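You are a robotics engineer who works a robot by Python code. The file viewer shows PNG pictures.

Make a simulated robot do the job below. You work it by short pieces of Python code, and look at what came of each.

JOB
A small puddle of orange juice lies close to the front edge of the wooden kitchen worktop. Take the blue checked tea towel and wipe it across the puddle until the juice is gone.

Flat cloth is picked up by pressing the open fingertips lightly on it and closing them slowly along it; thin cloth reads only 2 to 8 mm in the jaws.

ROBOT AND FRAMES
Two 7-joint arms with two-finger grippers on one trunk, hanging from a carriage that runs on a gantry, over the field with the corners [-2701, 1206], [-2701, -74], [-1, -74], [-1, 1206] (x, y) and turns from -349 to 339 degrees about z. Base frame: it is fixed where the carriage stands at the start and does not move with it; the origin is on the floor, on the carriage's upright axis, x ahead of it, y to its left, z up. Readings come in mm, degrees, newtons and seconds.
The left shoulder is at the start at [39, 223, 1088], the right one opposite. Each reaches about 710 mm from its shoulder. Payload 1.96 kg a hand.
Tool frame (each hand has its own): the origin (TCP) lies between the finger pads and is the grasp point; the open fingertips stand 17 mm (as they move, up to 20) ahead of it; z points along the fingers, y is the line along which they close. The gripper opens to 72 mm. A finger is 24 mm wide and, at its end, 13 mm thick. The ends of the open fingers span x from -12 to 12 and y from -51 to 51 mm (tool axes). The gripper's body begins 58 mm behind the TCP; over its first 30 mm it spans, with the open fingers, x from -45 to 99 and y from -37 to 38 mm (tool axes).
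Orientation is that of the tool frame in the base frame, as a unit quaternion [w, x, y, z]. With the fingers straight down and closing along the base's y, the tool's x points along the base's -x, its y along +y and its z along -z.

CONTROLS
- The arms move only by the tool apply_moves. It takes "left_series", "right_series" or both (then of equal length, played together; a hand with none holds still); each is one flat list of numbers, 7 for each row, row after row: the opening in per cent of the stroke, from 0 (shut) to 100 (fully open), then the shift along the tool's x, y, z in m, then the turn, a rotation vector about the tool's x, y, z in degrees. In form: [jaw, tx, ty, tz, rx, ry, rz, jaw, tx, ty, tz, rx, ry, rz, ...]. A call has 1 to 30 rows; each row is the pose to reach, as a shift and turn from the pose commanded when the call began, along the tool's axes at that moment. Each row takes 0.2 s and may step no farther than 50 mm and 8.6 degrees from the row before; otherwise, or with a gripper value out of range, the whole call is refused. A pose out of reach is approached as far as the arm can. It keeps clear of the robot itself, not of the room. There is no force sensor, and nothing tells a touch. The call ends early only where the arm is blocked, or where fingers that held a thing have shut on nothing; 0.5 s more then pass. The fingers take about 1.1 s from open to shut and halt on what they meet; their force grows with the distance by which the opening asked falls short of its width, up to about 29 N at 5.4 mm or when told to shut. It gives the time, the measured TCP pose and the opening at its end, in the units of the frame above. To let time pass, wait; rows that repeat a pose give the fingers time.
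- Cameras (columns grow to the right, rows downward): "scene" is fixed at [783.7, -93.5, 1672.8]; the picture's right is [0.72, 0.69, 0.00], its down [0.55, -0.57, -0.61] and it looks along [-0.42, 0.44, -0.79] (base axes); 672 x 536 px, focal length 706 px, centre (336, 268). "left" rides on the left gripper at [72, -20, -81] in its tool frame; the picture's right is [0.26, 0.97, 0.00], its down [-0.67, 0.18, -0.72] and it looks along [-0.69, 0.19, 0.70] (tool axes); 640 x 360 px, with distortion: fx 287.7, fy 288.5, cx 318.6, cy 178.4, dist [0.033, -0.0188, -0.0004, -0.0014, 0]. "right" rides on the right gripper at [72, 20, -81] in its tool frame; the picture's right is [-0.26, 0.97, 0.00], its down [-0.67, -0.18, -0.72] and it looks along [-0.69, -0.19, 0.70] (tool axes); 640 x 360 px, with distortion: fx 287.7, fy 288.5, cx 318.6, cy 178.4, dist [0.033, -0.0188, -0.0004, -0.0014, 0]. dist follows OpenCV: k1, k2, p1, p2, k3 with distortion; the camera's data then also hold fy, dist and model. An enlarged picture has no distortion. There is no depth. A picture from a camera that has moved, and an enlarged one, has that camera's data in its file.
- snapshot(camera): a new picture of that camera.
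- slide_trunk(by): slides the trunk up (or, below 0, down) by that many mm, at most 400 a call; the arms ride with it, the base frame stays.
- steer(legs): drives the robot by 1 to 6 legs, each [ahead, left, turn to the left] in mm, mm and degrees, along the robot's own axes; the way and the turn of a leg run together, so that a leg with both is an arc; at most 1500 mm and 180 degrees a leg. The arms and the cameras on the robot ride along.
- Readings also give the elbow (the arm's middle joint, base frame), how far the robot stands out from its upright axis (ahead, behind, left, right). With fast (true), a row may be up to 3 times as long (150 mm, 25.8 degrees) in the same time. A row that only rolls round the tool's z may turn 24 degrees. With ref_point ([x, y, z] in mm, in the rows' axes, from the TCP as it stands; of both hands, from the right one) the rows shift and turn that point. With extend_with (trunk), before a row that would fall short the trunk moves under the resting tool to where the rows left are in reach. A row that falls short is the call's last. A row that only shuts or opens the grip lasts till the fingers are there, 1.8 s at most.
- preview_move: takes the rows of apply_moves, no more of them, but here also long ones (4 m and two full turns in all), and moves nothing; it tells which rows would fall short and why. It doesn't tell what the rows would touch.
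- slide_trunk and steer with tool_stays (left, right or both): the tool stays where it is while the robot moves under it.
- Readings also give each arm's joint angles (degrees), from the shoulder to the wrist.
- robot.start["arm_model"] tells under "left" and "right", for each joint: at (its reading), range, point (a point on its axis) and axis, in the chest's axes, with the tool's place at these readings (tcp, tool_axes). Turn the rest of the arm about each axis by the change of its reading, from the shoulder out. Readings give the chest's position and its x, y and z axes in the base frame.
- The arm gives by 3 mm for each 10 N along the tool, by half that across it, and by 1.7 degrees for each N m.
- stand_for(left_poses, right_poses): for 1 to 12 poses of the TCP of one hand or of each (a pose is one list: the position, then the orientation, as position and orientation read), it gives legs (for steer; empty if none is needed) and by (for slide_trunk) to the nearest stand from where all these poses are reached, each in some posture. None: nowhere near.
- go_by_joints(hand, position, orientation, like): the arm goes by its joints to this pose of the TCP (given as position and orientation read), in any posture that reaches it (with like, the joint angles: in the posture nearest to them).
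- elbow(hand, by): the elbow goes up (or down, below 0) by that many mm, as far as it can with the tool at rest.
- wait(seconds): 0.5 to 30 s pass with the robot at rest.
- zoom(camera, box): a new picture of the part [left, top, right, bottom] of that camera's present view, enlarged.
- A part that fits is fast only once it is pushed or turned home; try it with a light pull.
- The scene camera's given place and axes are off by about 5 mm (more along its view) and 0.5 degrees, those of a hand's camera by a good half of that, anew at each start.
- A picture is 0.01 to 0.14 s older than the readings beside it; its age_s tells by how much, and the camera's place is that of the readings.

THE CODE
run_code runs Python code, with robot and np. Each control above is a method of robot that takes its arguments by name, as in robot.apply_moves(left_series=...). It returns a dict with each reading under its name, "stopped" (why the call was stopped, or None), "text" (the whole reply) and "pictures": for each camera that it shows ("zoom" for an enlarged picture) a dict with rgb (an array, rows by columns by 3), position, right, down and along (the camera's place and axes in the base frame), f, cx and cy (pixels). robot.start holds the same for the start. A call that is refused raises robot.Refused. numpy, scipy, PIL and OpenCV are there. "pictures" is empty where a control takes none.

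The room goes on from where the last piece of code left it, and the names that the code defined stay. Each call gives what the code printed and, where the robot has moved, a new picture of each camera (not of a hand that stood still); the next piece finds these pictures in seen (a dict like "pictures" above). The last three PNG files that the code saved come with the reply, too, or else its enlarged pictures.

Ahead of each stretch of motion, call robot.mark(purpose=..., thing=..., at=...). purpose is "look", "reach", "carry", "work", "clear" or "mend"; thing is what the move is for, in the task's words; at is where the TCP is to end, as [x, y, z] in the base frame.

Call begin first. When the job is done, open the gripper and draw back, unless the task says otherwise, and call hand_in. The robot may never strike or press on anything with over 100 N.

Request:
begin()

```text
The code runs in /workdir/runs/start0.
t: 0.0
left_position: [302.8, 363.0, 1167.7]
left_orientation: [0.0, 0.0, 1.0, 0.0]
left_grip_width: 71.9
left_joint angles: [169.5, -4.0, -50.6, 90.8, -67.2, -78.5, 16.9]
left_elbow: [107.3, 226.3, 1341.9]
right_position: [367.6, -4.4, 1160.2]
right_orientation: [0.0, 0.0, 1.0, 0.0]
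right_grip_width: 71.9
right_joint angles: [160.7, -13.8, 38.1, 68.8, 34.1, -87.2, 6.0]
right_elbow: [144.4, -142.9, 1317.7]
trunk travel left (down, up): [-411.0, 429.0]
robot x, y, heading: [-0.3, 2.7, -0.0]
stands out: [414.0, 94.0, 425.0, 284.0]
chest position: [-1.3, 0.2, 1088.1]
chest axes: [[1.0, 0.0, 0.0], [0.0, 1.0, 0.0], [0.0, 0.0, 1.0]]
at 0 s; pictures: scene, right, left
```

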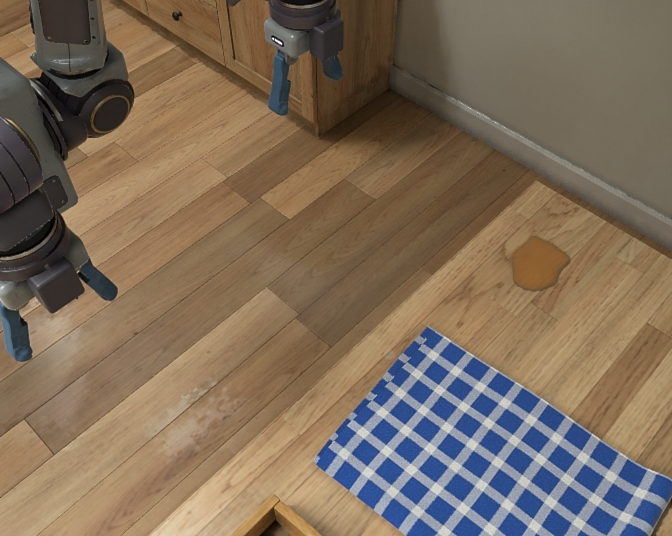

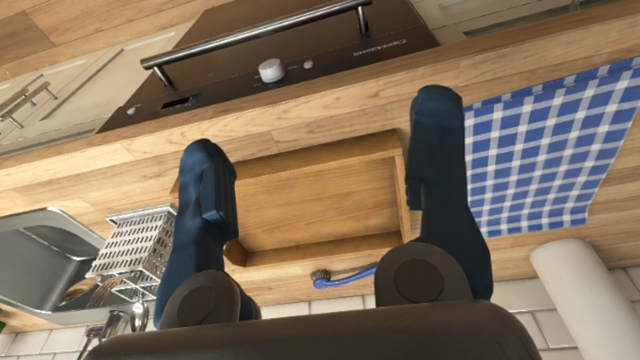

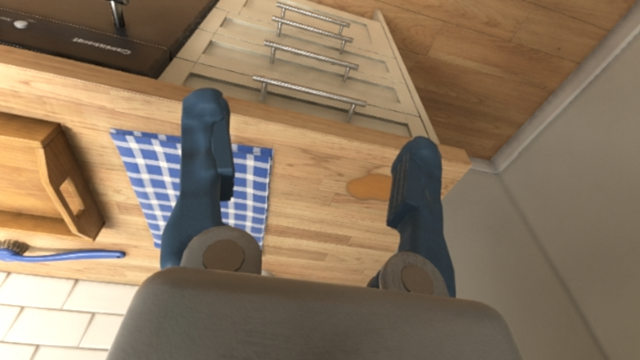

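```python
import numpy as np, cv2
from PIL import Image
S=robot.start
print(S.keys())
for k,v in S['pictures'].items():
    print(k,{a:b for a,b in v.items() if a!='rgb'})
    Image.fromarray(v['rgb']).resize((v['rgb'].shape[1]*2,v['rgb'].shape[0]*2),Image.LANCZOS).save(f'{k}0.png')
print(S['arm_model'])
```

```text
dict_keys(['stopped', 'text', 't', 'left_position', 'left_orientation', 'left_grip_width', 'left_joint angles', 'left_elbow', 'right_position', 'right_orientation', 'right_grip_width', 'right_joint angles', 'right_elbow', 'trunk travel left (down, up)', 'robot x, y, heading', 'stands out', 'chest position', 'chest axes', 'pictures', 'arm_model'])
scene {'position': array([ 783.7,  -93.5, 1672.8]), 'right': array([0.719, 0.695, 0.   ]), 'down': array([ 0.5506, -0.5696, -0.6103]), 'along': array([-0.4242,  0.4388, -0.7922]), 'f': 706.0, 'cx': 336.0, 'cy': 268.0, 'age_s': 0.104}
right {'position': array([ 295.6,   15.1, 1239.7]), 'right': array([2.632e-01, 9.647e-01, 2.000e-04]), 'down': array([ 0.6748, -0.1842,  0.7146]), 'along': array([ 0.6894, -0.1879, -0.6996]), 'f': 287.7, 'cx': 318.6, 'cy': 178.4, 'fy': 288.5, 'dist': array([ 0.033 , -0.0188, -0.0004, -0.0014,  0.    ]), 'model': 'radial', 'age_s': 0.107}
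left {'position': array([ 230.8,  341.5, 1247.7]), 'right': array([-2.625e-01,  9.650e-01, -8.000e-04]), 'down': array([0.6738, 0.1839, 0.7157]), 'along': array([ 0.6907,  0.1873, -0.6984]), 'f': 287.7, 'cx': 318.6, 'cy': 178.4, 'fy': 288.5, 'dist': array([ 0.033 , -0.0188, -0.0004, -0.0014,  0.    ]), 'model': 'radial', 'age_s': 0.104}
{'left': {'at': [169.51, -3.98, -50.6, 90.83, -67.25, -78.49, 16.94], 'range': [[-66.0, 170.0], [-23.0, 147.0], [-147.0, 147.0], [2.0, 144.0], [-84.0, 84.0], [-115.0, 115.0], [-172.0, 172.0]], 'point': [[40.0, 157.9, 0.0], [40.0, 222.7, 0.0], [54.2, 217.3, 76.7], [104.9, 226.0, 253.9], [239.0, 381.8, 265.4], [304.1, 362.0, 251.5], [304.1, 362.0, 196.5]], 'axis': [[0.0, -1.0, 0.0], [-0.9833, 0.0, 0.1821], [-0.1816, 0.0694, -0.9809], [-0.7518, 0.6332, 0.184], [0.1908, -0.0582, 0.9799], [-0.2913, -0.9566, -0.0001], [-0.0001, -0.0001, 1.0]], 'slides': [False, False, False, False, False, False, False], 'tcp': [304.1, 362.0, 78.5], 'tool_axes': [[-1.0, 0.0, -0.0001], [0.0, 1.0, 0.0001], [0.0001, 0.0001, -1.0]]}, 'right': {'at': [160.69, -13.79, 38.13, 68.76, 34.13, -87.2, 6.03], 'range': [[-66.0, 170.0], [-23.0, 147.0], [-147.0, 147.0], [2.0, 144.0], [-84.0, 84.0], [-115.0, 115.0], [-172.0, 172.0]], 'point': [[40.0, -157.9, 0.0], [40.0, -222.7, 0.0], [65.1, -204.0, 71.7], [142.9, -143.9, 227.8], [299.9, -12.1, 247.4], [368.8, -4.8, 244.1], [368.9, -4.8, 189.1]], 'axis': [[0.0, -1.0, 0.0], [0.9438, 0.0, -0.3306], [0.3211, 0.2383, 0.9166], [-0.6447, 0.7639, 0.0272], [-0.0479, -0.0048, -0.9988], [0.1057, -0.9944, -0.0002], [0.0007, 0.0003, -1.0]], 'slides': [False, False, False, False, False, False, False], 'tcp': [368.9, -4.8, 71.1], 'tool_axes': [[-1.0, -0.0007, -0.0007], [-0.0007, 1.0, 0.0003], [0.0007, 0.0003, -1.0]]}}
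at 0 s; pictures: scene0.png, right0.png, left0.png
```

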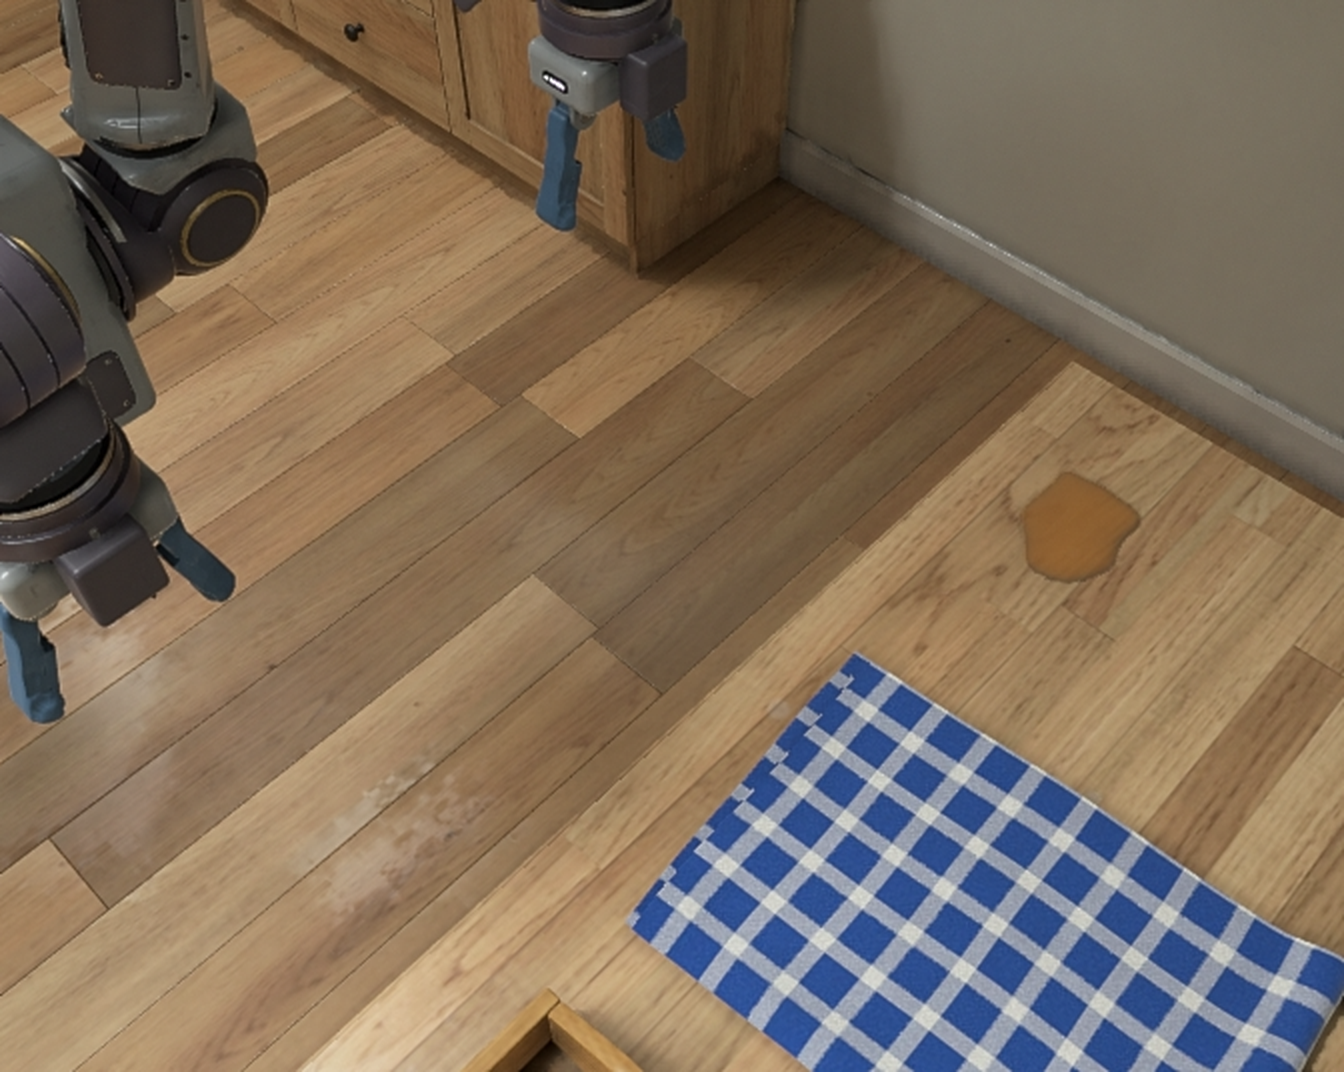

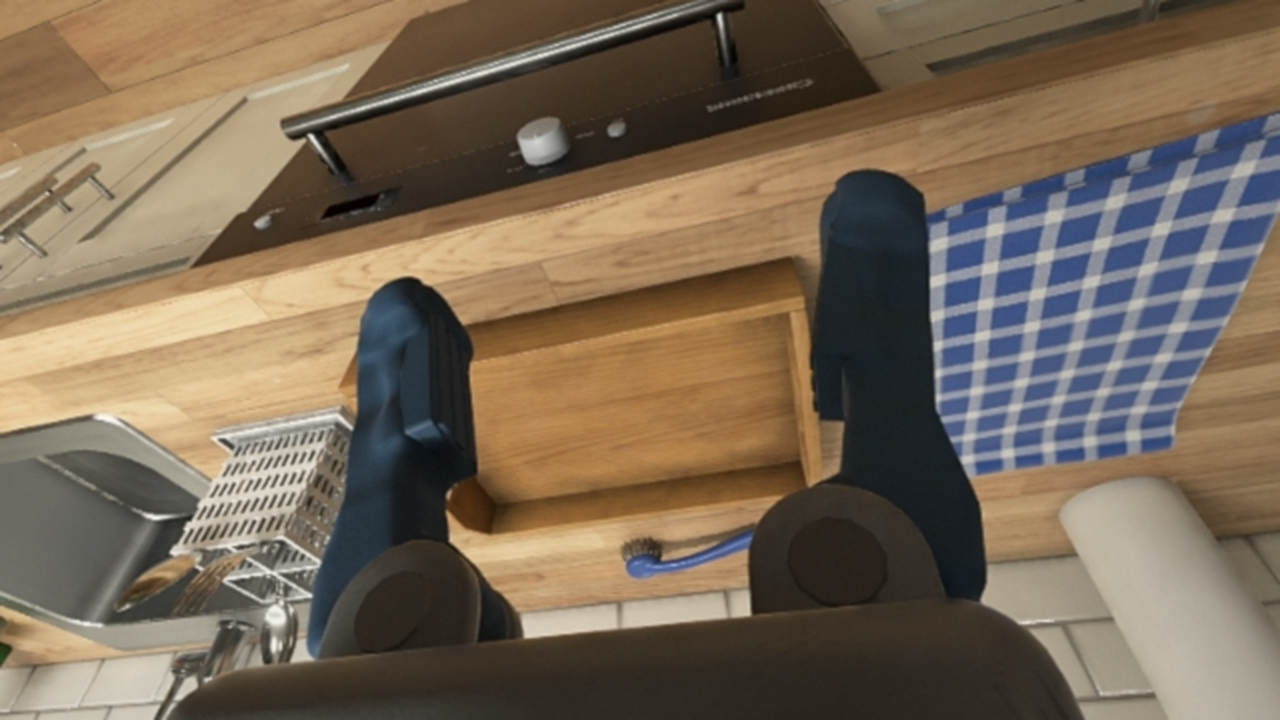

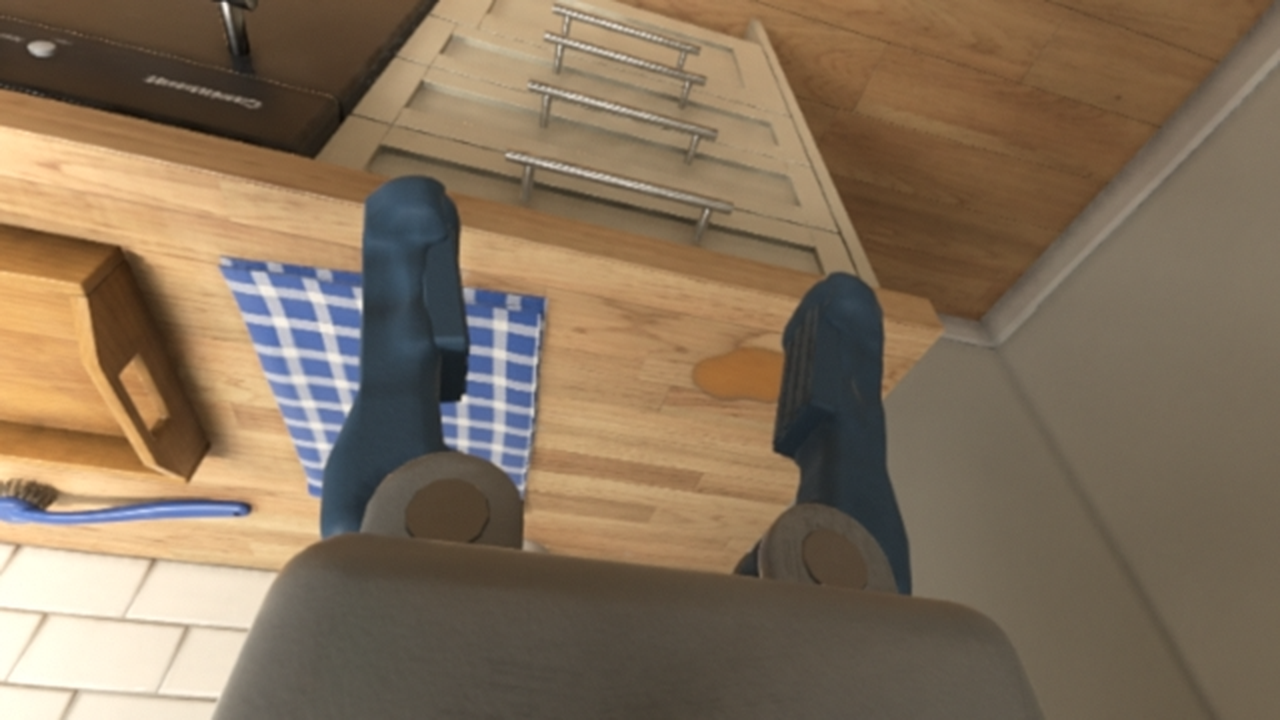

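```python
def ray(c,u,v):
    if 'dist' in c and c['dist'] is not None:
        K=np.array([[c['f'],0,c['cx']],[0,c.get('fy',c['f']),c['cy']],[0,0,1]])
        p=cv2.undistortPoints(np.array([[[u,v]]],float),K,np.array(c['dist']))[0,0]
    else:
        p=[(u-c['cx'])/c['f'],(v-c['cy'])/c.get('fy',c['f'])]
    d=c['right']*p[0]+c['down']*p[1]+c['along']
    return np.array(c['position'],float),d/np.linalg.norm(d)
def tri(*rs):
    A=np.zeros((3,3));b=np.zeros(3)
    for o,d in rs:
        M=np.eye(3)-np.outer(d,d);A+=M;b+=M@o
    p=np.linalg.solve(A,b)
    return p,[np.linalg.norm(np.cross(p-o,d)) for o,d in rs]
def onz(c,u,v,z):
    o,d=ray(c,u,v);return o+d*(z-o[2])/d[2]
def proj(c,p):
    q=np.array(p,float)-c['position'];x,y,z=q@c['right'],q@c['down'],q@c['along']
    if 'dist' in c:
        K=np.array([[c['f'],0,c['cx']],[0,c.get('fy',c['f']),c['cy']],[0,0,1]])
        return cv2.projectPoints(np.array([[x,y,z]]),np.zeros(3),np.zeros(3),K,np.array(c['dist']))[0][0,0]
    return np.array([c['cx']+c['f']*x/z,c['cy']+c['f']*y/z])
np.set_printoptions(precision=1,suppress=True)
P=S['pictures']
h=lambda a:((a[0]+.5)/2-.5,(a[1]+.5)/2-.5)
for a,b in [((855,654),(546,297)),((628,920),(220,258)),((1073,361),(943,328)),((551,990),(84,292))]:
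    print(tri(ray(P['scene'],*h(a)),ray(P['left'],*h(b))))
print(tri(ray(P['right'],*h((977,475))),ray(P['left'],*h((311,495)))))
print(tri(ray(P['right'],*h((793,257))),ray(P['left'],*h((121,246)))))
z1=robot.zoom(camera='scene',box=[300,300,672,536])
z2=robot.zoom(camera='scene',box=[460,170,620,310])
z3=robot.zoom(camera='right',box=[440,30,640,280])
```

```text
(array([523.9, 346.7, 904.4]), [np.float64(1.4851274050519108), np.float64(1.4851274050519019)])
(array([547.3, 117.8, 907. ]), [np.float64(2.1585998904245107), np.float64(2.1585998904244854)])
(array([473.9, 664.3, 903.6]), [np.float64(0.7524062848111974), np.float64(0.752406284810954)])
(array([559.9,  52.8, 949.8]), [np.float64(3.774108487979758), np.float64(3.774108487979567)])
(array([761.4, 177. , 971.1]), [np.float64(4.300420586264551), np.float64(4.300420586264329)])
(array([554.6,  56.9, 908.2]), [np.float64(0.011947656447373741), np.float64(0.01194765644764492)])
at 0 s; pictures: 002_zoom.png, 003_zoom.png, 004_zoom.png
```

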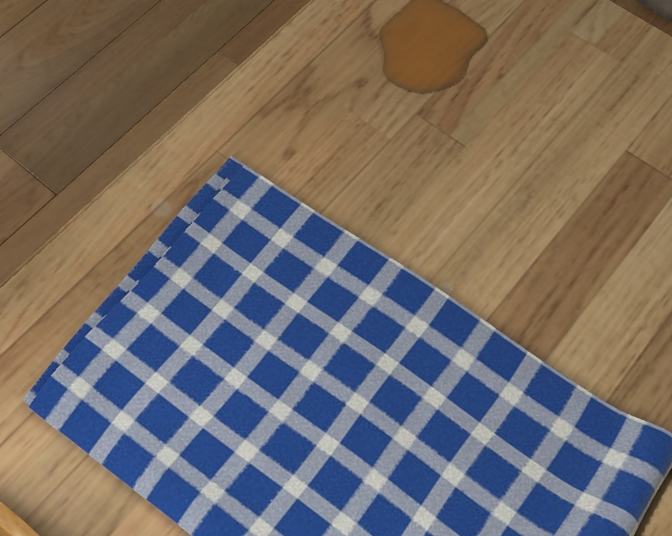

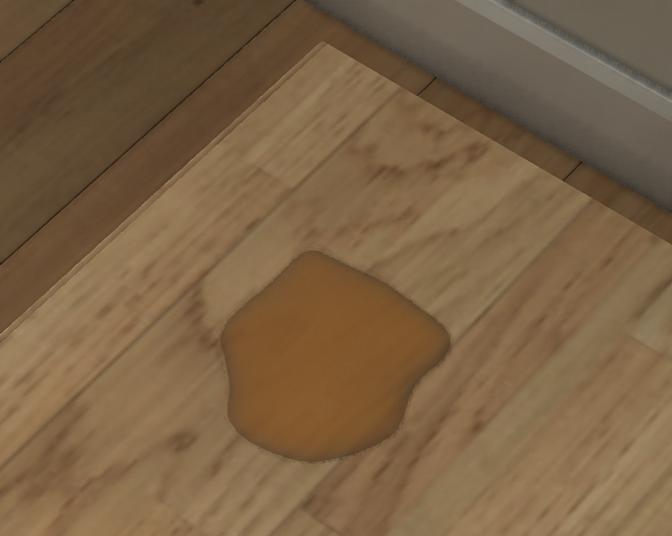

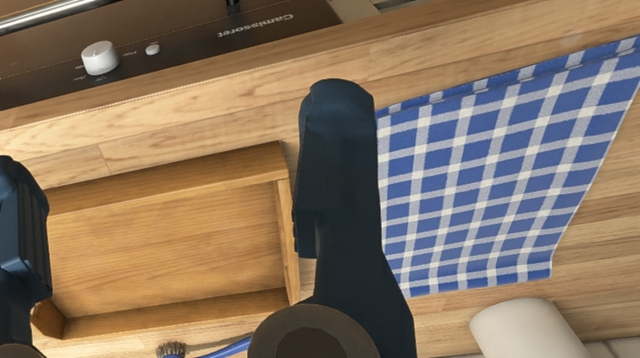

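```python
def projN(c,Pn):
    q=Pn-c['position'];x,y,z=q@c['right'],q@c['down'],q@c['along']
    x=x/z;y=y/z
    bad=(z<=1)|(x*x+y*y>2.2)
    if 'dist' in c and c['dist'] is not None:
        k1,k2,p1,p2,k3=c['dist'];r2=x*x+y*y;f=1+k1*r2+k2*r2*r2
        x,y=x*f+2*p1*x*y+p2*(r2+2*x*x),y*f+p1*(r2+2*y*y)+2*p2*x*y
    u=c['cx']+c['f']*x;v=c['cy']+c.get('fy',c['f'])*y
    u[bad]=-10;v[bad]=-10
    return u,v
def ortho(c,z,x0=420,x1=1120,y0=0,y1=750,s=1.4,grid=50):
    # picture up = +x, left = +y
    H=int((x1-x0)*s);W=int((y1-y0)*s)
    X,Y=np.meshgrid(x1-np.arange(H)/s,y1-np.arange(W)/s,indexing='ij')
    u,v=projN(c,np.stack([X,Y,np.full_like(X,z)],-1))
    im=cv2.remap(np.ascontiguousarray(c['rgb']),u.astype(np.float32),v.astype(np.float32),cv2.INTER_CUBIC)
    if grid:
      ov=im.copy()
      for x in range(int(np.ceil(x0/grid))*grid,x1,grid):
        r=int((x1-x)*s);cv2.line(ov,(0,r),(W,r),(255,255,255),1);cv2.putText(im,str(x),(2,r-2),0,.45,(0,255,0),1);cv2.putText(ov,str(x),(2,r-2),0,.45,(0,255,0),1)
      for y in range(int(np.ceil(y0/grid))*grid,y1,grid):
        cc=int((y1-y)*s);cv2.line(ov,(cc,0),(cc,H),(255,255,255),1);cv2.putText(im,str(y),(cc+2,12),0,.45,(0,255,0),1);cv2.putText(ov,str(y),(cc+2,12),0,.45,(0,255,0),1)
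      im=cv2.addWeighted(ov,.35,im,.65,0)
    return im
for k in P: Image.fromarray(ortho(P[k],904)).save(f'o_{k}.png')
```

```text
at 0 s; pictures: o_scene.png, o_right.png, o_left.png
```

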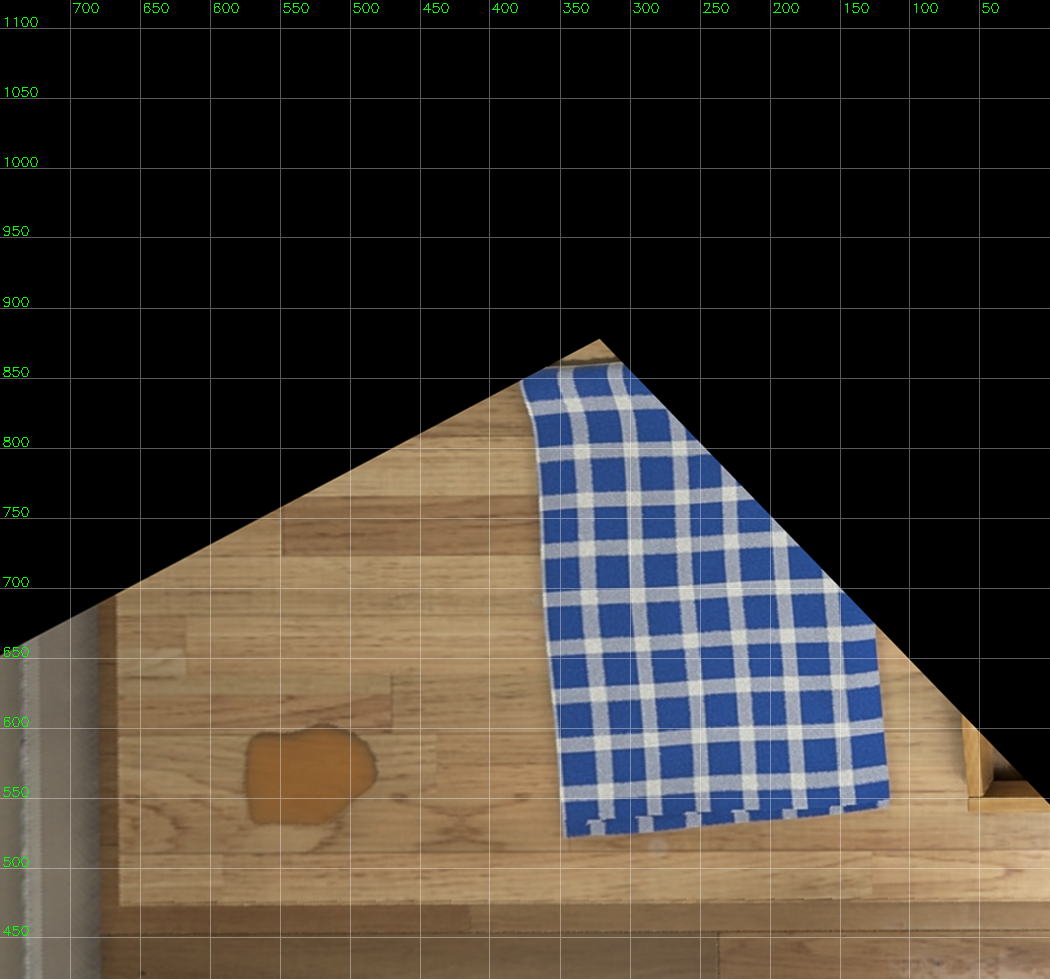

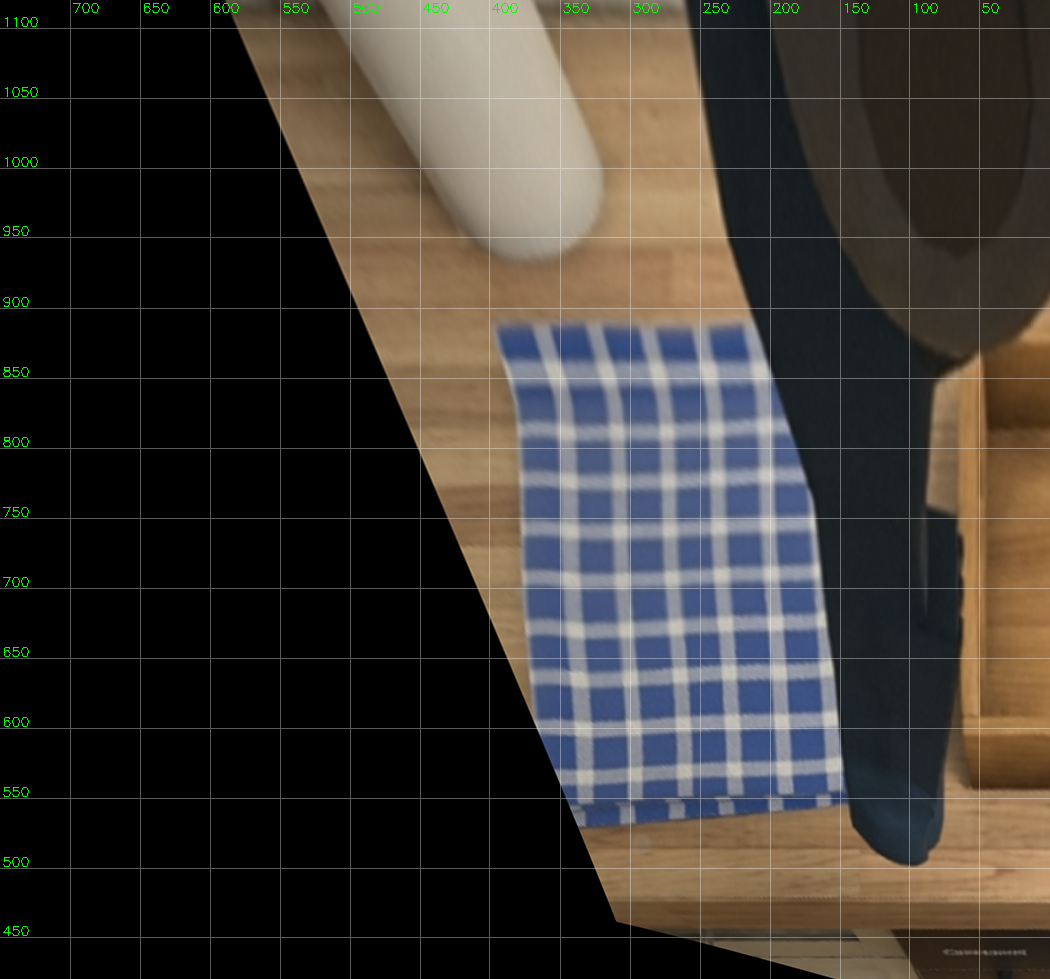

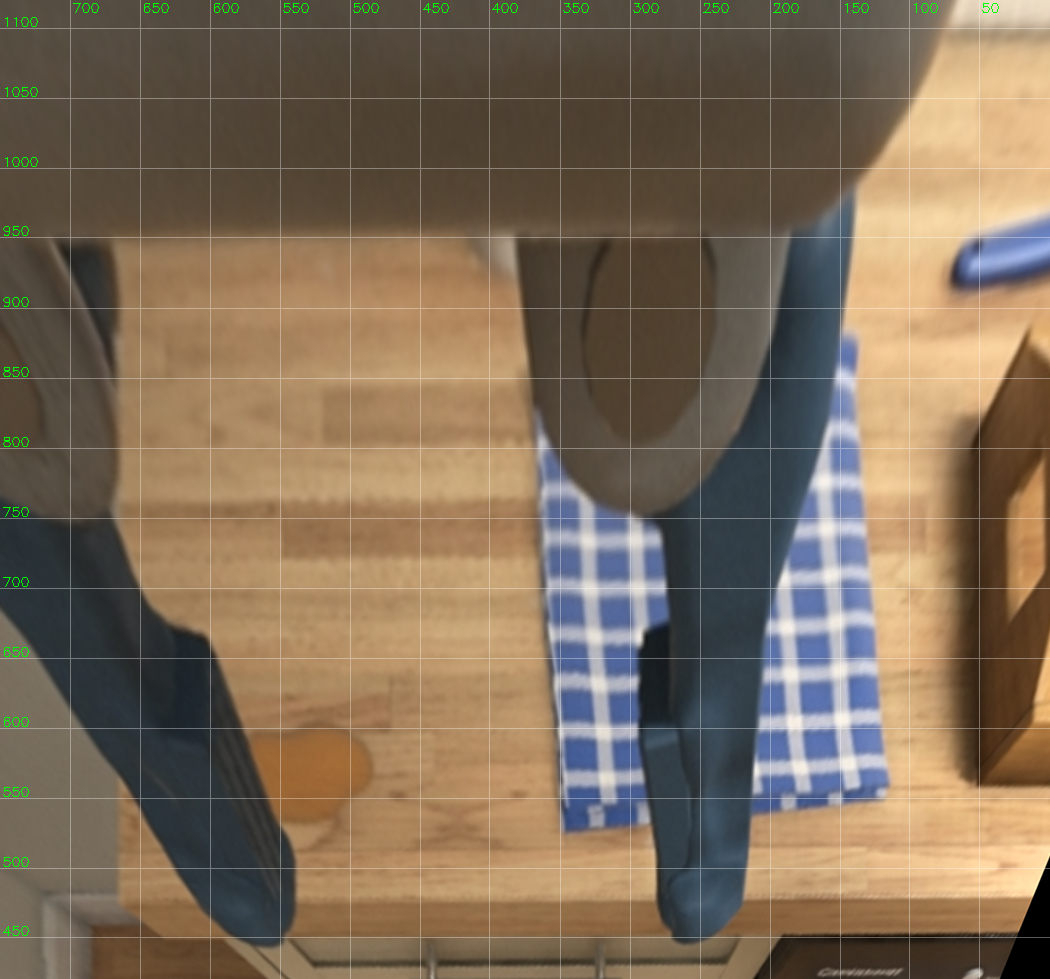

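```python
from scipy.spatial.transform import Rotation as R
from scipy.optimize import least_squares
def Rq(q): return R.from_quat([q[1],q[2],q[3],q[0]])
def qR(r): q=r.as_quat(); return [float(q[3]),float(q[0]),float(q[1]),float(q[2])]
D=Rq([0,0,1,0])
def down(yaw): return R.from_euler('z',yaw,degrees=True)*D
for yaw in (5,-85):
    poses=[list(p)+qR(down(yaw)) for p in [(635,275,920),(635,275,1000),(565,440,920),(550,590,920),(600,590,920),(660,450,920)]]
    print(yaw,robot.stand_for(left_poses=poses))
M=S['arm_model']['left']
def fk(q):
    p=np.array(M['tcp']);Rt=np.array(M['tool_axes']).T;e=np.array(M['point'][3])
    for i in range(6,-1,-1):
        r=R.from_rotvec(np.array(M['axis'][i])*np.radians(q[i]-M['at'][i])).as_matrix();o=np.array(M['point'][i])
        p=o+r@(p-o);Rt=r@Rt
        if i<3:e=o+r@(e-o)
    return p,Rt,e
lo,hi=np.array(M['range']).T
def ik(p,Rt,base,hd,zc,q0):
    Rb=R.from_euler('z',hd,degrees=True).as_matrix();o=np.array([base[0],base[1],zc])
    pl=Rb.T@(np.array(p)-o);Rl=Rb.T@Rt.as_matrix()
    def f(q):
        a,b,_=fk(q);return np.r_[a-pl,200*R.from_matrix(b@Rl.T).as_rotvec(),0.01*(q-q0)]
    s=least_squares(f,np.clip(q0,lo+1,hi-1),bounds=(lo,hi))
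    return s.x,np.linalg.norm(s.fun[:6]),Rb@fk(s.x)[2]+o
for hd,by in ((-35,230),(-45,260),(-55,280)):
  for yaw in (5,-85):
    q=np.array(M['at']);print(hd,by,yaw)
    for p in [(635,275,1000),(635,275,920),(565,440,920),(550,590,920),(620,590,920)]:
        q,e,el=ik(p,down(yaw),(-1,by),hd,1088,q);print('  ',p,q,round(e,1),el)
```

```text
5 {'stopped': None, 'text': 'legs: [[0.0, 300.0, 0.0], [0.0, 0.0, -60.0]]\nby: 0.0', 'legs': [[0.0, 300.0, 0.0], [0.0, 0.0, -60.0]], 'by': 0.0, 'pictures': {}}
-85 {'stopped': None, 'text': 'legs: [[0.0, 300.0, 0.0], [0.0, 0.0, -60.0]]\nby: 0.0', 'legs': [[0.0, 300.0, 0.0], [0.0, 0.0, -60.0]], 'by': 0.0, 'pictures': {}}
-35 230 5
   (635, 275, 1000) [128.   16.5 -24.   51.9 -32.  -72.4  43.3] 0.0 [ 380.1  338.6 1220.1]
   (635, 275, 920) [120.2  15.2 -25.9  56.5 -31.2 -59.9  41.7] 0.0 [ 391.5  324.6 1191.3]
   (565, 440, 920) [134.3  16.1 -52.5  90.1 -37.3 -42.1  18. ] 0.0 [ 366.   359.  1246.5]
   (550, 590, 920) [137.5  35.5 -67.3  77.9 -41.6 -46.4   3.4] 0.0 [ 374.   449.7 1226.1]
   (620, 590, 920) [130.4  49.2 -47.2  48.2 -31.1 -64.2   5.7] 0.0 [ 386.9  487.3 1174.1]
-35 230 -85
   (635, 275, 1000) [123.   19.3 -26.9  41.6 -52.8 -74.1 -28.7] 0.0 [ 392.8  345.7 1199.2]
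   (635, 275, 920) [115.2  15.3 -34.5  47.9 -52.3 -57.9 -31.2] 0.0 [ 398.8  324.3 1172.6]
   (565, 440, 920) [125.5  12.5 -63.3  86.5 -56.6 -36.5 -61.7] 0.0 [ 377.8  335.2 1222.5]
   (550, 590, 920) [128.9  35.2 -74.3  73.1 -59.4 -40.8 -75.3] 0.0 [ 388.   439.7 1206.1]
   (620, 590, 920) [127.5  50.7 -49.   43.5 -41.9 -64.3 -75.3] 0.0 [ 388.7  491.3 1164.2]
-45 260 5
   (635, 275, 1000) [135.3  18.4 -37.2  64.2 -36.6 -65.5  45.3] 0.0 [ 385.7  327.1 1244.4]
   (635, 275, 920) [126.1  18.  -37.2  68.3 -34.9 -53.1  43. ] 0.0 [ 400.8  309.5 1213.1]
   (565, 440, 920) [136.7  18.5 -64.   98.1 -40.6 -37.7  16.7] 0.0 [ 382.3  342.3 1253.7]
   (550, 590, 920) [142.4  38.3 -81.7  85.8 -45.2 -41.5   1.5] 0.0 [ 397.2  435.5 1234.3]
   (620, 590, 920) [142.4  50.4 -68.1  60.1 -37.7 -56.4   7.4] 0.0 [ 407.2  474.1 1197.5]
-45 260 -85
   (635, 275, 1000) [128.7  19.9 -45.9  53.1 -63.6 -62.6 -23.2] 0.0 [ 400.7  325.1 1222. ]
   (635, 275, 920) [118.8  16.  -50.1  60.  -59.7 -47.1 -29. ] 0.0 [ 407.8  296.9 1190.1]
   (565, 440, 920) [123.7  15.5 -75.8  94.2 -63.3 -30.5 -62.9] 0.0 [ 398.6  310.8 1217.7]
   (550, 590, 920) [129.6  39.3 -88.5  80.7 -65.9 -33.7 -77. ] 0.0 [ 417.4  420.5 1204.6]
   (620, 590, 920) [136.5  52.4 -72.4  53.5 -54.4 -53.6 -69.5] 0.0 [ 413.7  475.2 1182.3]
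-55 280 5
   (635, 275, 1000) [141.5  20.8 -50.3  74.  -37.9 -60.7  42.9] 0.0 [ 388.8  307.9 1261.7]
   (635, 275, 920) [131.5  22.3 -48.2  77.8 -35.9 -48.2  40.4] 0.0 [ 408.1  289.4 1228.9]
   (565, 440, 920) [139.9  23.9 -75.8 103.4 -42.1 -35.1  13. ] 0.0 [ 397.8  325.3 1257.7]
   (550, 590, 920) [150.   43.9 -97.   89.  -47.4 -39.3  -1.6] 0.0 [ 415.2  423.3 1236. ]
   (620, 590, 920) [155.2  54.1 -87.9  65.1 -40.7 -53.    5.8] 0.0 [ 422.5  459.8 1205.9]
-55 280 -85
   (635, 275, 1000) [133.7  20.7 -61.1  65.8 -64.2 -55.1 -28.7] 0.0 [ 401.4  294.1 1240.8]
   (635, 275, 920) [122.6  19.5 -60.6  71.6 -59.5 -41.4 -34.4] 0.0 [ 413.4  267.9 1204.4]
   (565, 440, 920) [125.6  22.9 -85.  100.  -64.  -28.5 -68.1] 0.0 [ 416.   293.7 1219.6]
   (550, 590, 920) [ 135.9   47.2 -101.4   84.3  -67.4  -31.5  -81.2] 0.0 [ 436.6  408.9 1204.6]
   (620, 590, 920) [147.7  57.1 -92.4  58.6 -58.4 -48.6 -70.9] 0.0 [ 431.6  458.1 1188.8]
at 0 s; pictures: scene
```

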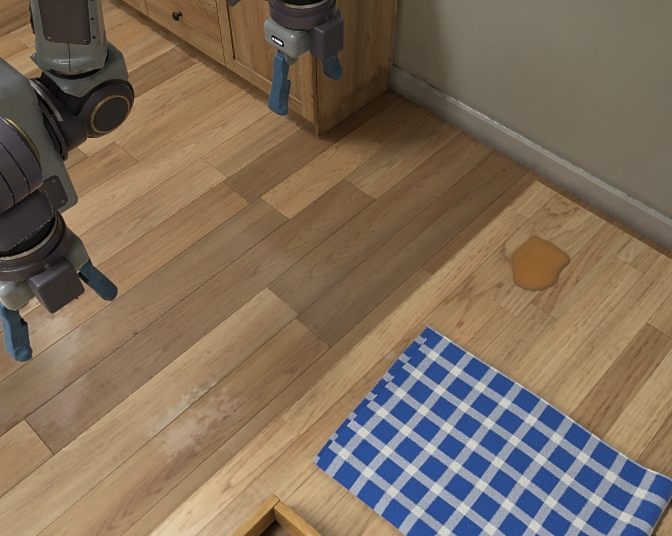

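```python
th=np.radians(-50);ch=np.array([-3.,268.])
c_,s_=np.cos(-th/2),np.sin(-th/2)
leg=np.array([[c_,-s_],[s_,c_]])@ch/(np.sin(th/2)/(th/2))
print(leg)
robot.mark(purpose='reach',thing='blue checked tea towel',at=[635,275,922])
r=robot.steer(legs=[[float(leg[0]),float(leg[1]),-50]])
print(r['text'])
```

```text
[-119.7  249.5]
t: 2.8
left_position: [464.4, 269.5, 1167.0]
left_orientation: [0.0, 0.418, 0.908, 0.0]
left_grip_width: 71.9
left_joint angles: [169.5, -4.0, -50.6, 90.8, -67.2, -78.5, 16.9]
left_elbow: [229.6, 328.6, 1341.3]
right_position: [227.2, -18.2, 1158.9]
right_orientation: [0.0, 0.418, 0.908, 0.0]
right_grip_width: 71.9
right_joint angles: [160.7, -13.8, 38.1, 68.8, 34.1, -87.2, 6.0]
right_elbow: [-26.1, 63.4, 1315.9]
trunk travel left (down, up): [-411.0, 429.0]
robot x, y, heading: [-7.4, 266.0, -49.4]
stands out: [414.0, 94.0, 425.0, 284.0]
chest position: [-8.6, 265.3, 1088.6]
chest axes: [[0.6488, -0.761, -0.0001], [0.761, 0.6488, 0.0001], [0.0, -0.0001, 1.0]]
at 3 s; pictures: scene, right, left
```

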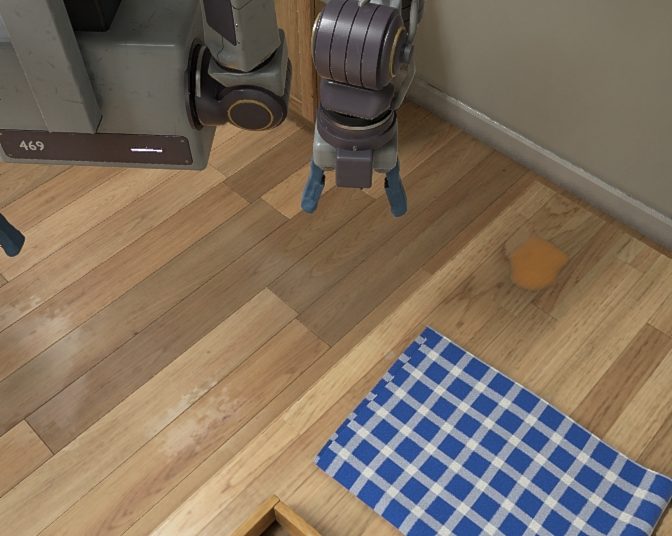

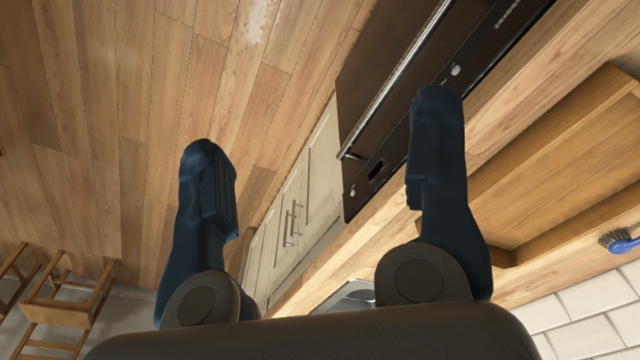

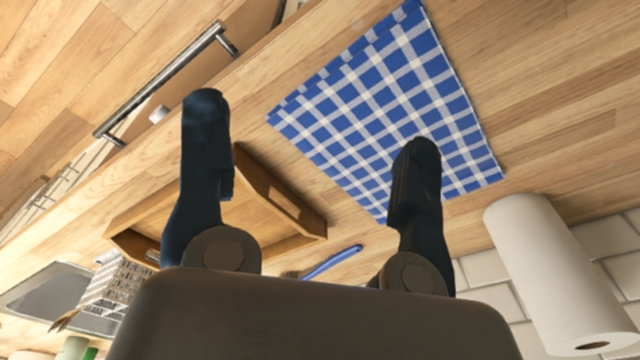

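```python
P1=dict(seen)
cmd={'p':np.array(r['left_position'],float),'R':Rq(r['left_orientation'])}
def rows_for(seq):
    out=[]
    for jaw,p,Rt in seq:
        t=cmd['R'].inv().apply(np.array(p,float)-cmd['p'])/1000
        w=(cmd['R'].inv()*Rt).as_rotvec(degrees=True)
        out+= [float(jaw),*map(float,t),*map(float,w)]
    return out
def play(seq,preview=False):
    global r
    rows=rows_for(seq)
    if preview:
        print(robot.preview_move(left_series=rows)['text']);return
    r=robot.apply_moves(left_series=rows)
    if r['stopped'] is None:
        cmd['p']=np.array(seq[-1][1],float);cmd['R']=seq[-1][2]
    else:
        cmd['p']=np.array(r['left_position'],float);cmd['R']=Rq(r['left_orientation'])
    print('t',r['t'],'stopped',r['stopped'],'cmd',np.array(seq[-1][1],float),'pos',r['left_position'],'q',r['left_orientation'],'grip',r['left_grip_width'],'joints',r['left_joint angles'],'chest',r['chest position'])
    return r
def line(p1,R1,n,jaw,p0=None,R0=None,ease=True):
    p0=cmd['p'] if p0 is None else np.array(p0,float);R0=cmd['R'] if R0 is None else R0
    w=(R0.inv()*R1).as_rotvec();out=[]
    for i in range(1,n+1):
        s=i/n
        if ease:s=s*s*(3-2*s)
        out.append((jaw,p0+(np.array(p1,float)-p0)*s,R0*R.from_rotvec(w*s)))
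    return out
def bez(pts,R1,n,jaw):
    pts=[cmd['p']]+[np.array(p,float) for p in pts];w=(cmd['R'].inv()*R1).as_rotvec();out=[]
    for i in range(1,n+1):
        s=i/n;s=s*s*(3-2*s);q=pts
        while len(q)>1:q=[a+(b-a)*s for a,b in zip(q,q[1:])]
        out.append((jaw,q[0],cmd['R']*R.from_rotvec(w*s)))
    return out
G=down(-85)
seq=bez([(625,275,1080),(630,275,960)],G,10,100)
play(seq,True)
```

```text
every row is in reach
at 3 s; pictures: scene
```

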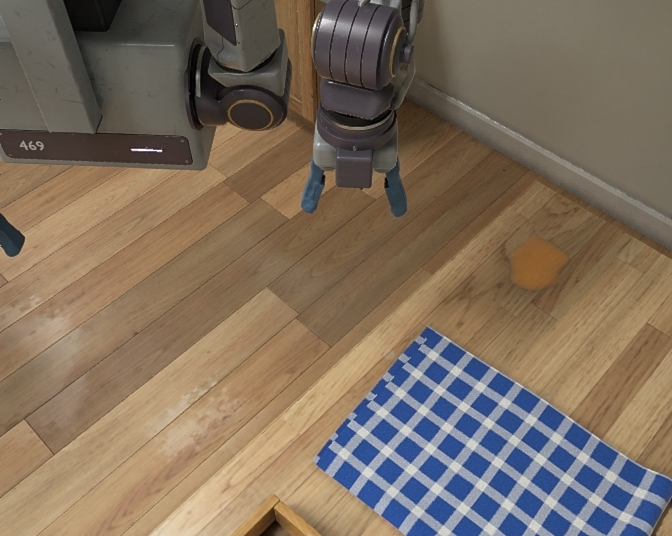

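```python
play(seq)
```

```text
t 5.4 stopped None cmd [630. 275. 960.] pos [630.9, 274.9, 959.1] q [0.0, 0.677, 0.736, 0.0] grip 71.9 joints [125.0, 18.9, -56.1, 61.8, -63.9, -50.1, -27.9] chest [-8.5, 265.4, 1088.6]
at 5 s; pictures: scene, left
```

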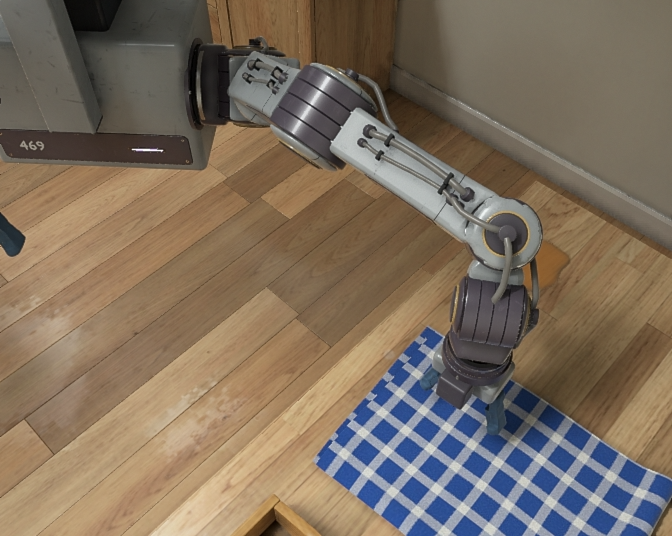

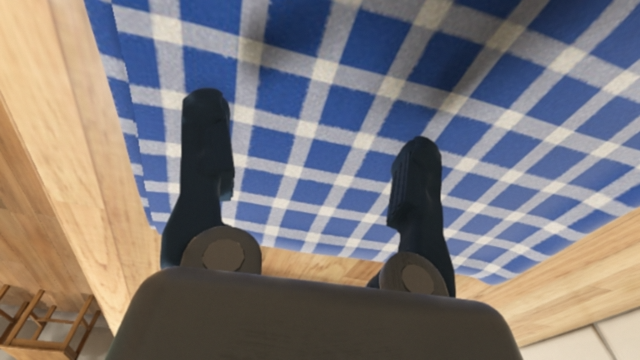

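```python
P2=dict(seen)
c2=P2['left'];print(c2['position'])
cross=[(167,29),(249,50),(324,72),(391,88),(455,105),(512,121),(242,115),(305,129),(364,144),(468,171),(516,184),(173,101),(433,13),(502,37),(566,60),(292,168),(343,181)]
def refine(c,p,z):
    # centre of white crossing in an orthopatch
    p=np.array(p,float)
    for _ in range(3):
        x0,y0=int(p[0])-14,int(p[1])-14
        im=ortho(c,z,x0,x0+28,y0,y0+28,4,0)[...,0].astype(np.float32)
        g=cv2.GaussianBlur(im,(0,0),12)[24:-24,24:-24]
        i,j=np.unravel_index(g.argmax(),g.shape)
        p=np.array([x0+28-(i+24)/4,y0+28-(j+24)/4,z])
    return p
A=[];B=[];C=[]
for uv in cross:
    a=refine(c2,onz(c2,*uv,908),908);b=refine(P['scene'],a,908);c=refine(P1['left'],a,908)
    rr=lambda cam,p:(cam['position'],(p-cam['position'])/np.linalg.norm(p-cam['position']))
    print(a,b,c,tri(rr(c2,a),rr(P['scene'],b))[0][2].round(1),tri(rr(c2,a),rr(P1['left'],c))[0][2].round(1))
    A.append(a[:2]);B.append(b[:2]);C.append(c[:2])
A,B,C=map(np.array,(A,B,C))
sp=lambda X:np.sqrt(((X-X.mean(0))**2).sum(1).mean())
for X,cam in((B,P['scene']),(C,P1['left'])):
    ha,hb=c2['position'][2]-908,cam['position'][2]-908
    dz=(sp(A)-sp(X))/(sp(A)/ha-sp(X)/hb);print('z from scale',908+dz)
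```

```text
[ 605.8  344.8 1040.1]
[560.5 280.8 908. ] [559.  281.5 908. ] [561.5 283.8 908. ] 908.7 910.4
[588.2 283.5 908. ] [593. 283. 908.] [594.2 286.5 908. ] 906.9 916.4
[629.8 286.5 908. ] [627.2 286.  908. ] [628.  289.2 908. ] 908.5 908.9
[663.  289.8 908. ] [661.  289.5 908. ] [661.5 292.8 908. ] 908.8 911.1
[701.2 292.5 908. ] [695.5 292.8 908. ] [695.2 295.8 908. ] 911.2 911.0
[733.  295.2 908. ] [729.8 294.5 908. ] [729.2 308.8 908. ] 909.3 943.6
[598.5 250.  908. ] [595.8 249.  908. ] [596.8 252.5 908. ] 907.6 908.2
[632.2 252.5 908. ] [629.8 251.5 908. ] [630.5 255.  908. ] 907.9 908.9
[666.  255.5 908. ] [663.2 255.  908. ] [663.8 258.5 908. ] 908.6 910.2
[734.2 261.  908. ] [731.2 260.  908. ] [717.  237.2 908. ] 908.7 844.2
[768.5 262.  908. ] [765.5 261.2 908. ] [746.5 238.2 908. ] 908.8 856.8
[561.2 246.  908. ] [561.5 247.  908. ] [564.  249.8 908. ] 908.8 912.3
[662.5 323.5 908. ] [659.5 324.2 908. ] [660.8 326.8 908. ] 910.7 910.1
[700. 328. 908.] [694.2 327.5 908. ] [695.  329.8 908. ] 911.7 905.0
[733.5 329.2 908. ] [728.8 328.8 908. ] [729.  331.2 908. ] 910.8 919.4
[634.2 218.8 908. ] [632.  217.8 908. ] [632.5 221.5 908. ] 907.8 909.1
[668.2 221.8 908. ] [665.8 220.8 908. ] [665.8 224.5 908. ] 908.1 909.4
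z from scale 910.5691366379273
z from scale 916.8980439471673
at 5 s; pictures: none, as the robot has not moved
```

```python
robot.mark(purpose='reach',thing='blue checked tea towel',at=[630,275,923])
play(line((630,275,923.5),G,5,100))
```

```text
t 6.7 stopped None cmd [630.  275.  923.5] pos [630.8, 274.5, 931.0] q [-0.001, 0.677, 0.736, 0.001] grip 71.9 joints [121.0, 18.1, -56.3, 63.7, -62.3, -45.2, -29.8] chest [-7.9, 265.1, 1089.4]
at 7 s; pictures: scene, left
```

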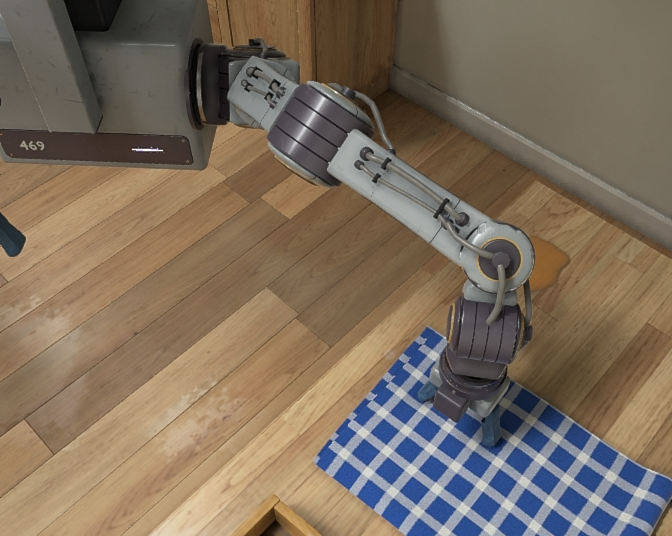

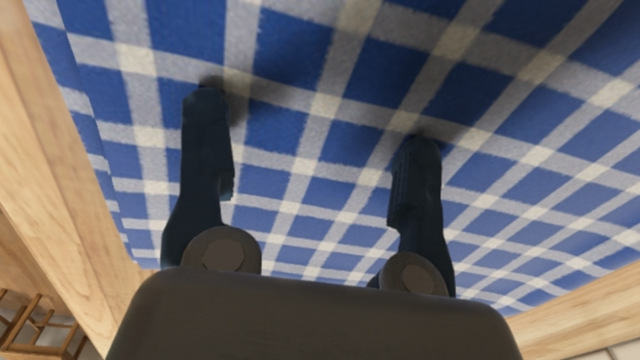

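```python
robot.mark(purpose='reach',thing='blue checked tea towel',at=[630,275,931])
seq=[(100,(630,275,928.5),G)]
n=14
for i in range(1,n+1):
    s=i/n
    seq.append((100*(1-s),(630,275,928.5+2.5*min(1,s*1.5)),G))
seq.append(seq[-1])
play(seq)
```

```text
t 18.7 stopped None cmd [630. 275. 931.] pos [629.9, 273.8, 932.7] q [0.001, 0.677, 0.736, -0.001] grip 6.8 joints [121.5, 18.1, -56.4, 63.9, -62.3, -45.4, -29.9] chest [-8.4, 265.2, 1087.2]
at 19 s; pictures: scene, left
```

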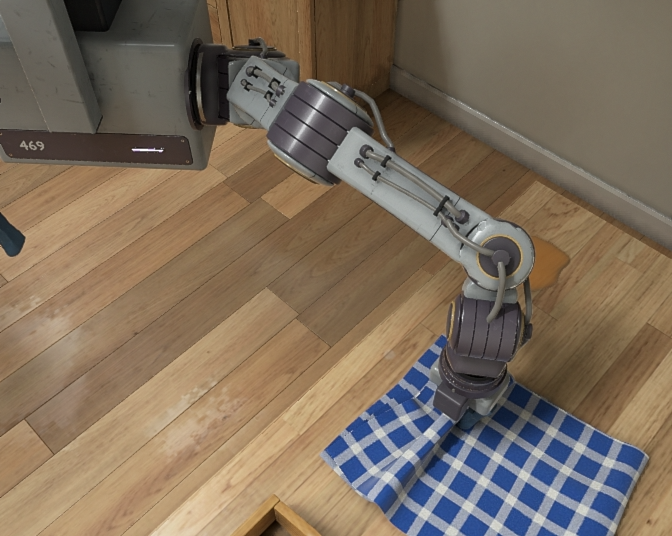

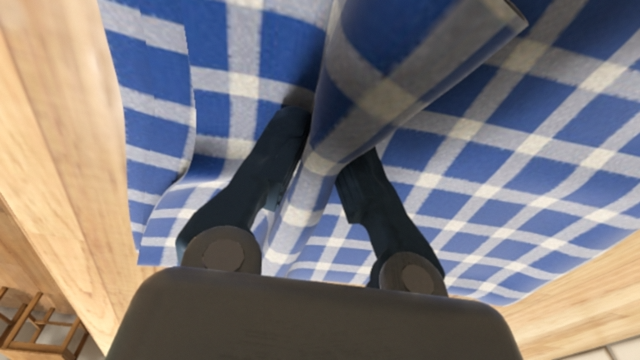

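```python
Image.fromarray(ortho(seen['scene'],906,420,900,0,750,1.2)).save('a.png')
robot.mark(purpose='carry',thing='blue checked tea towel',at=[568,395,940])
seq=bez([(630,280,985),(572,345,975),(568,395,940)],G,10,0)
play(seq)
sn=robot.snapshot(camera='scene')['pictures']['scene']
Image.fromarray(ortho(sn,906,420,900,0,750,1.2)).save('b.png')
```

```text
t 21.2 stopped None cmd [568. 395. 940.] pos [569.2, 394.0, 940.6] q [0.002, 0.677, 0.736, -0.002] grip 6.1 joints [123.8, 13.7, -79.6, 93.3, -68.8, -31.5, -55.5] chest [-8.5, 265.2, 1087.0]
at 21 s; pictures: scene, left, a.png, b.png
```

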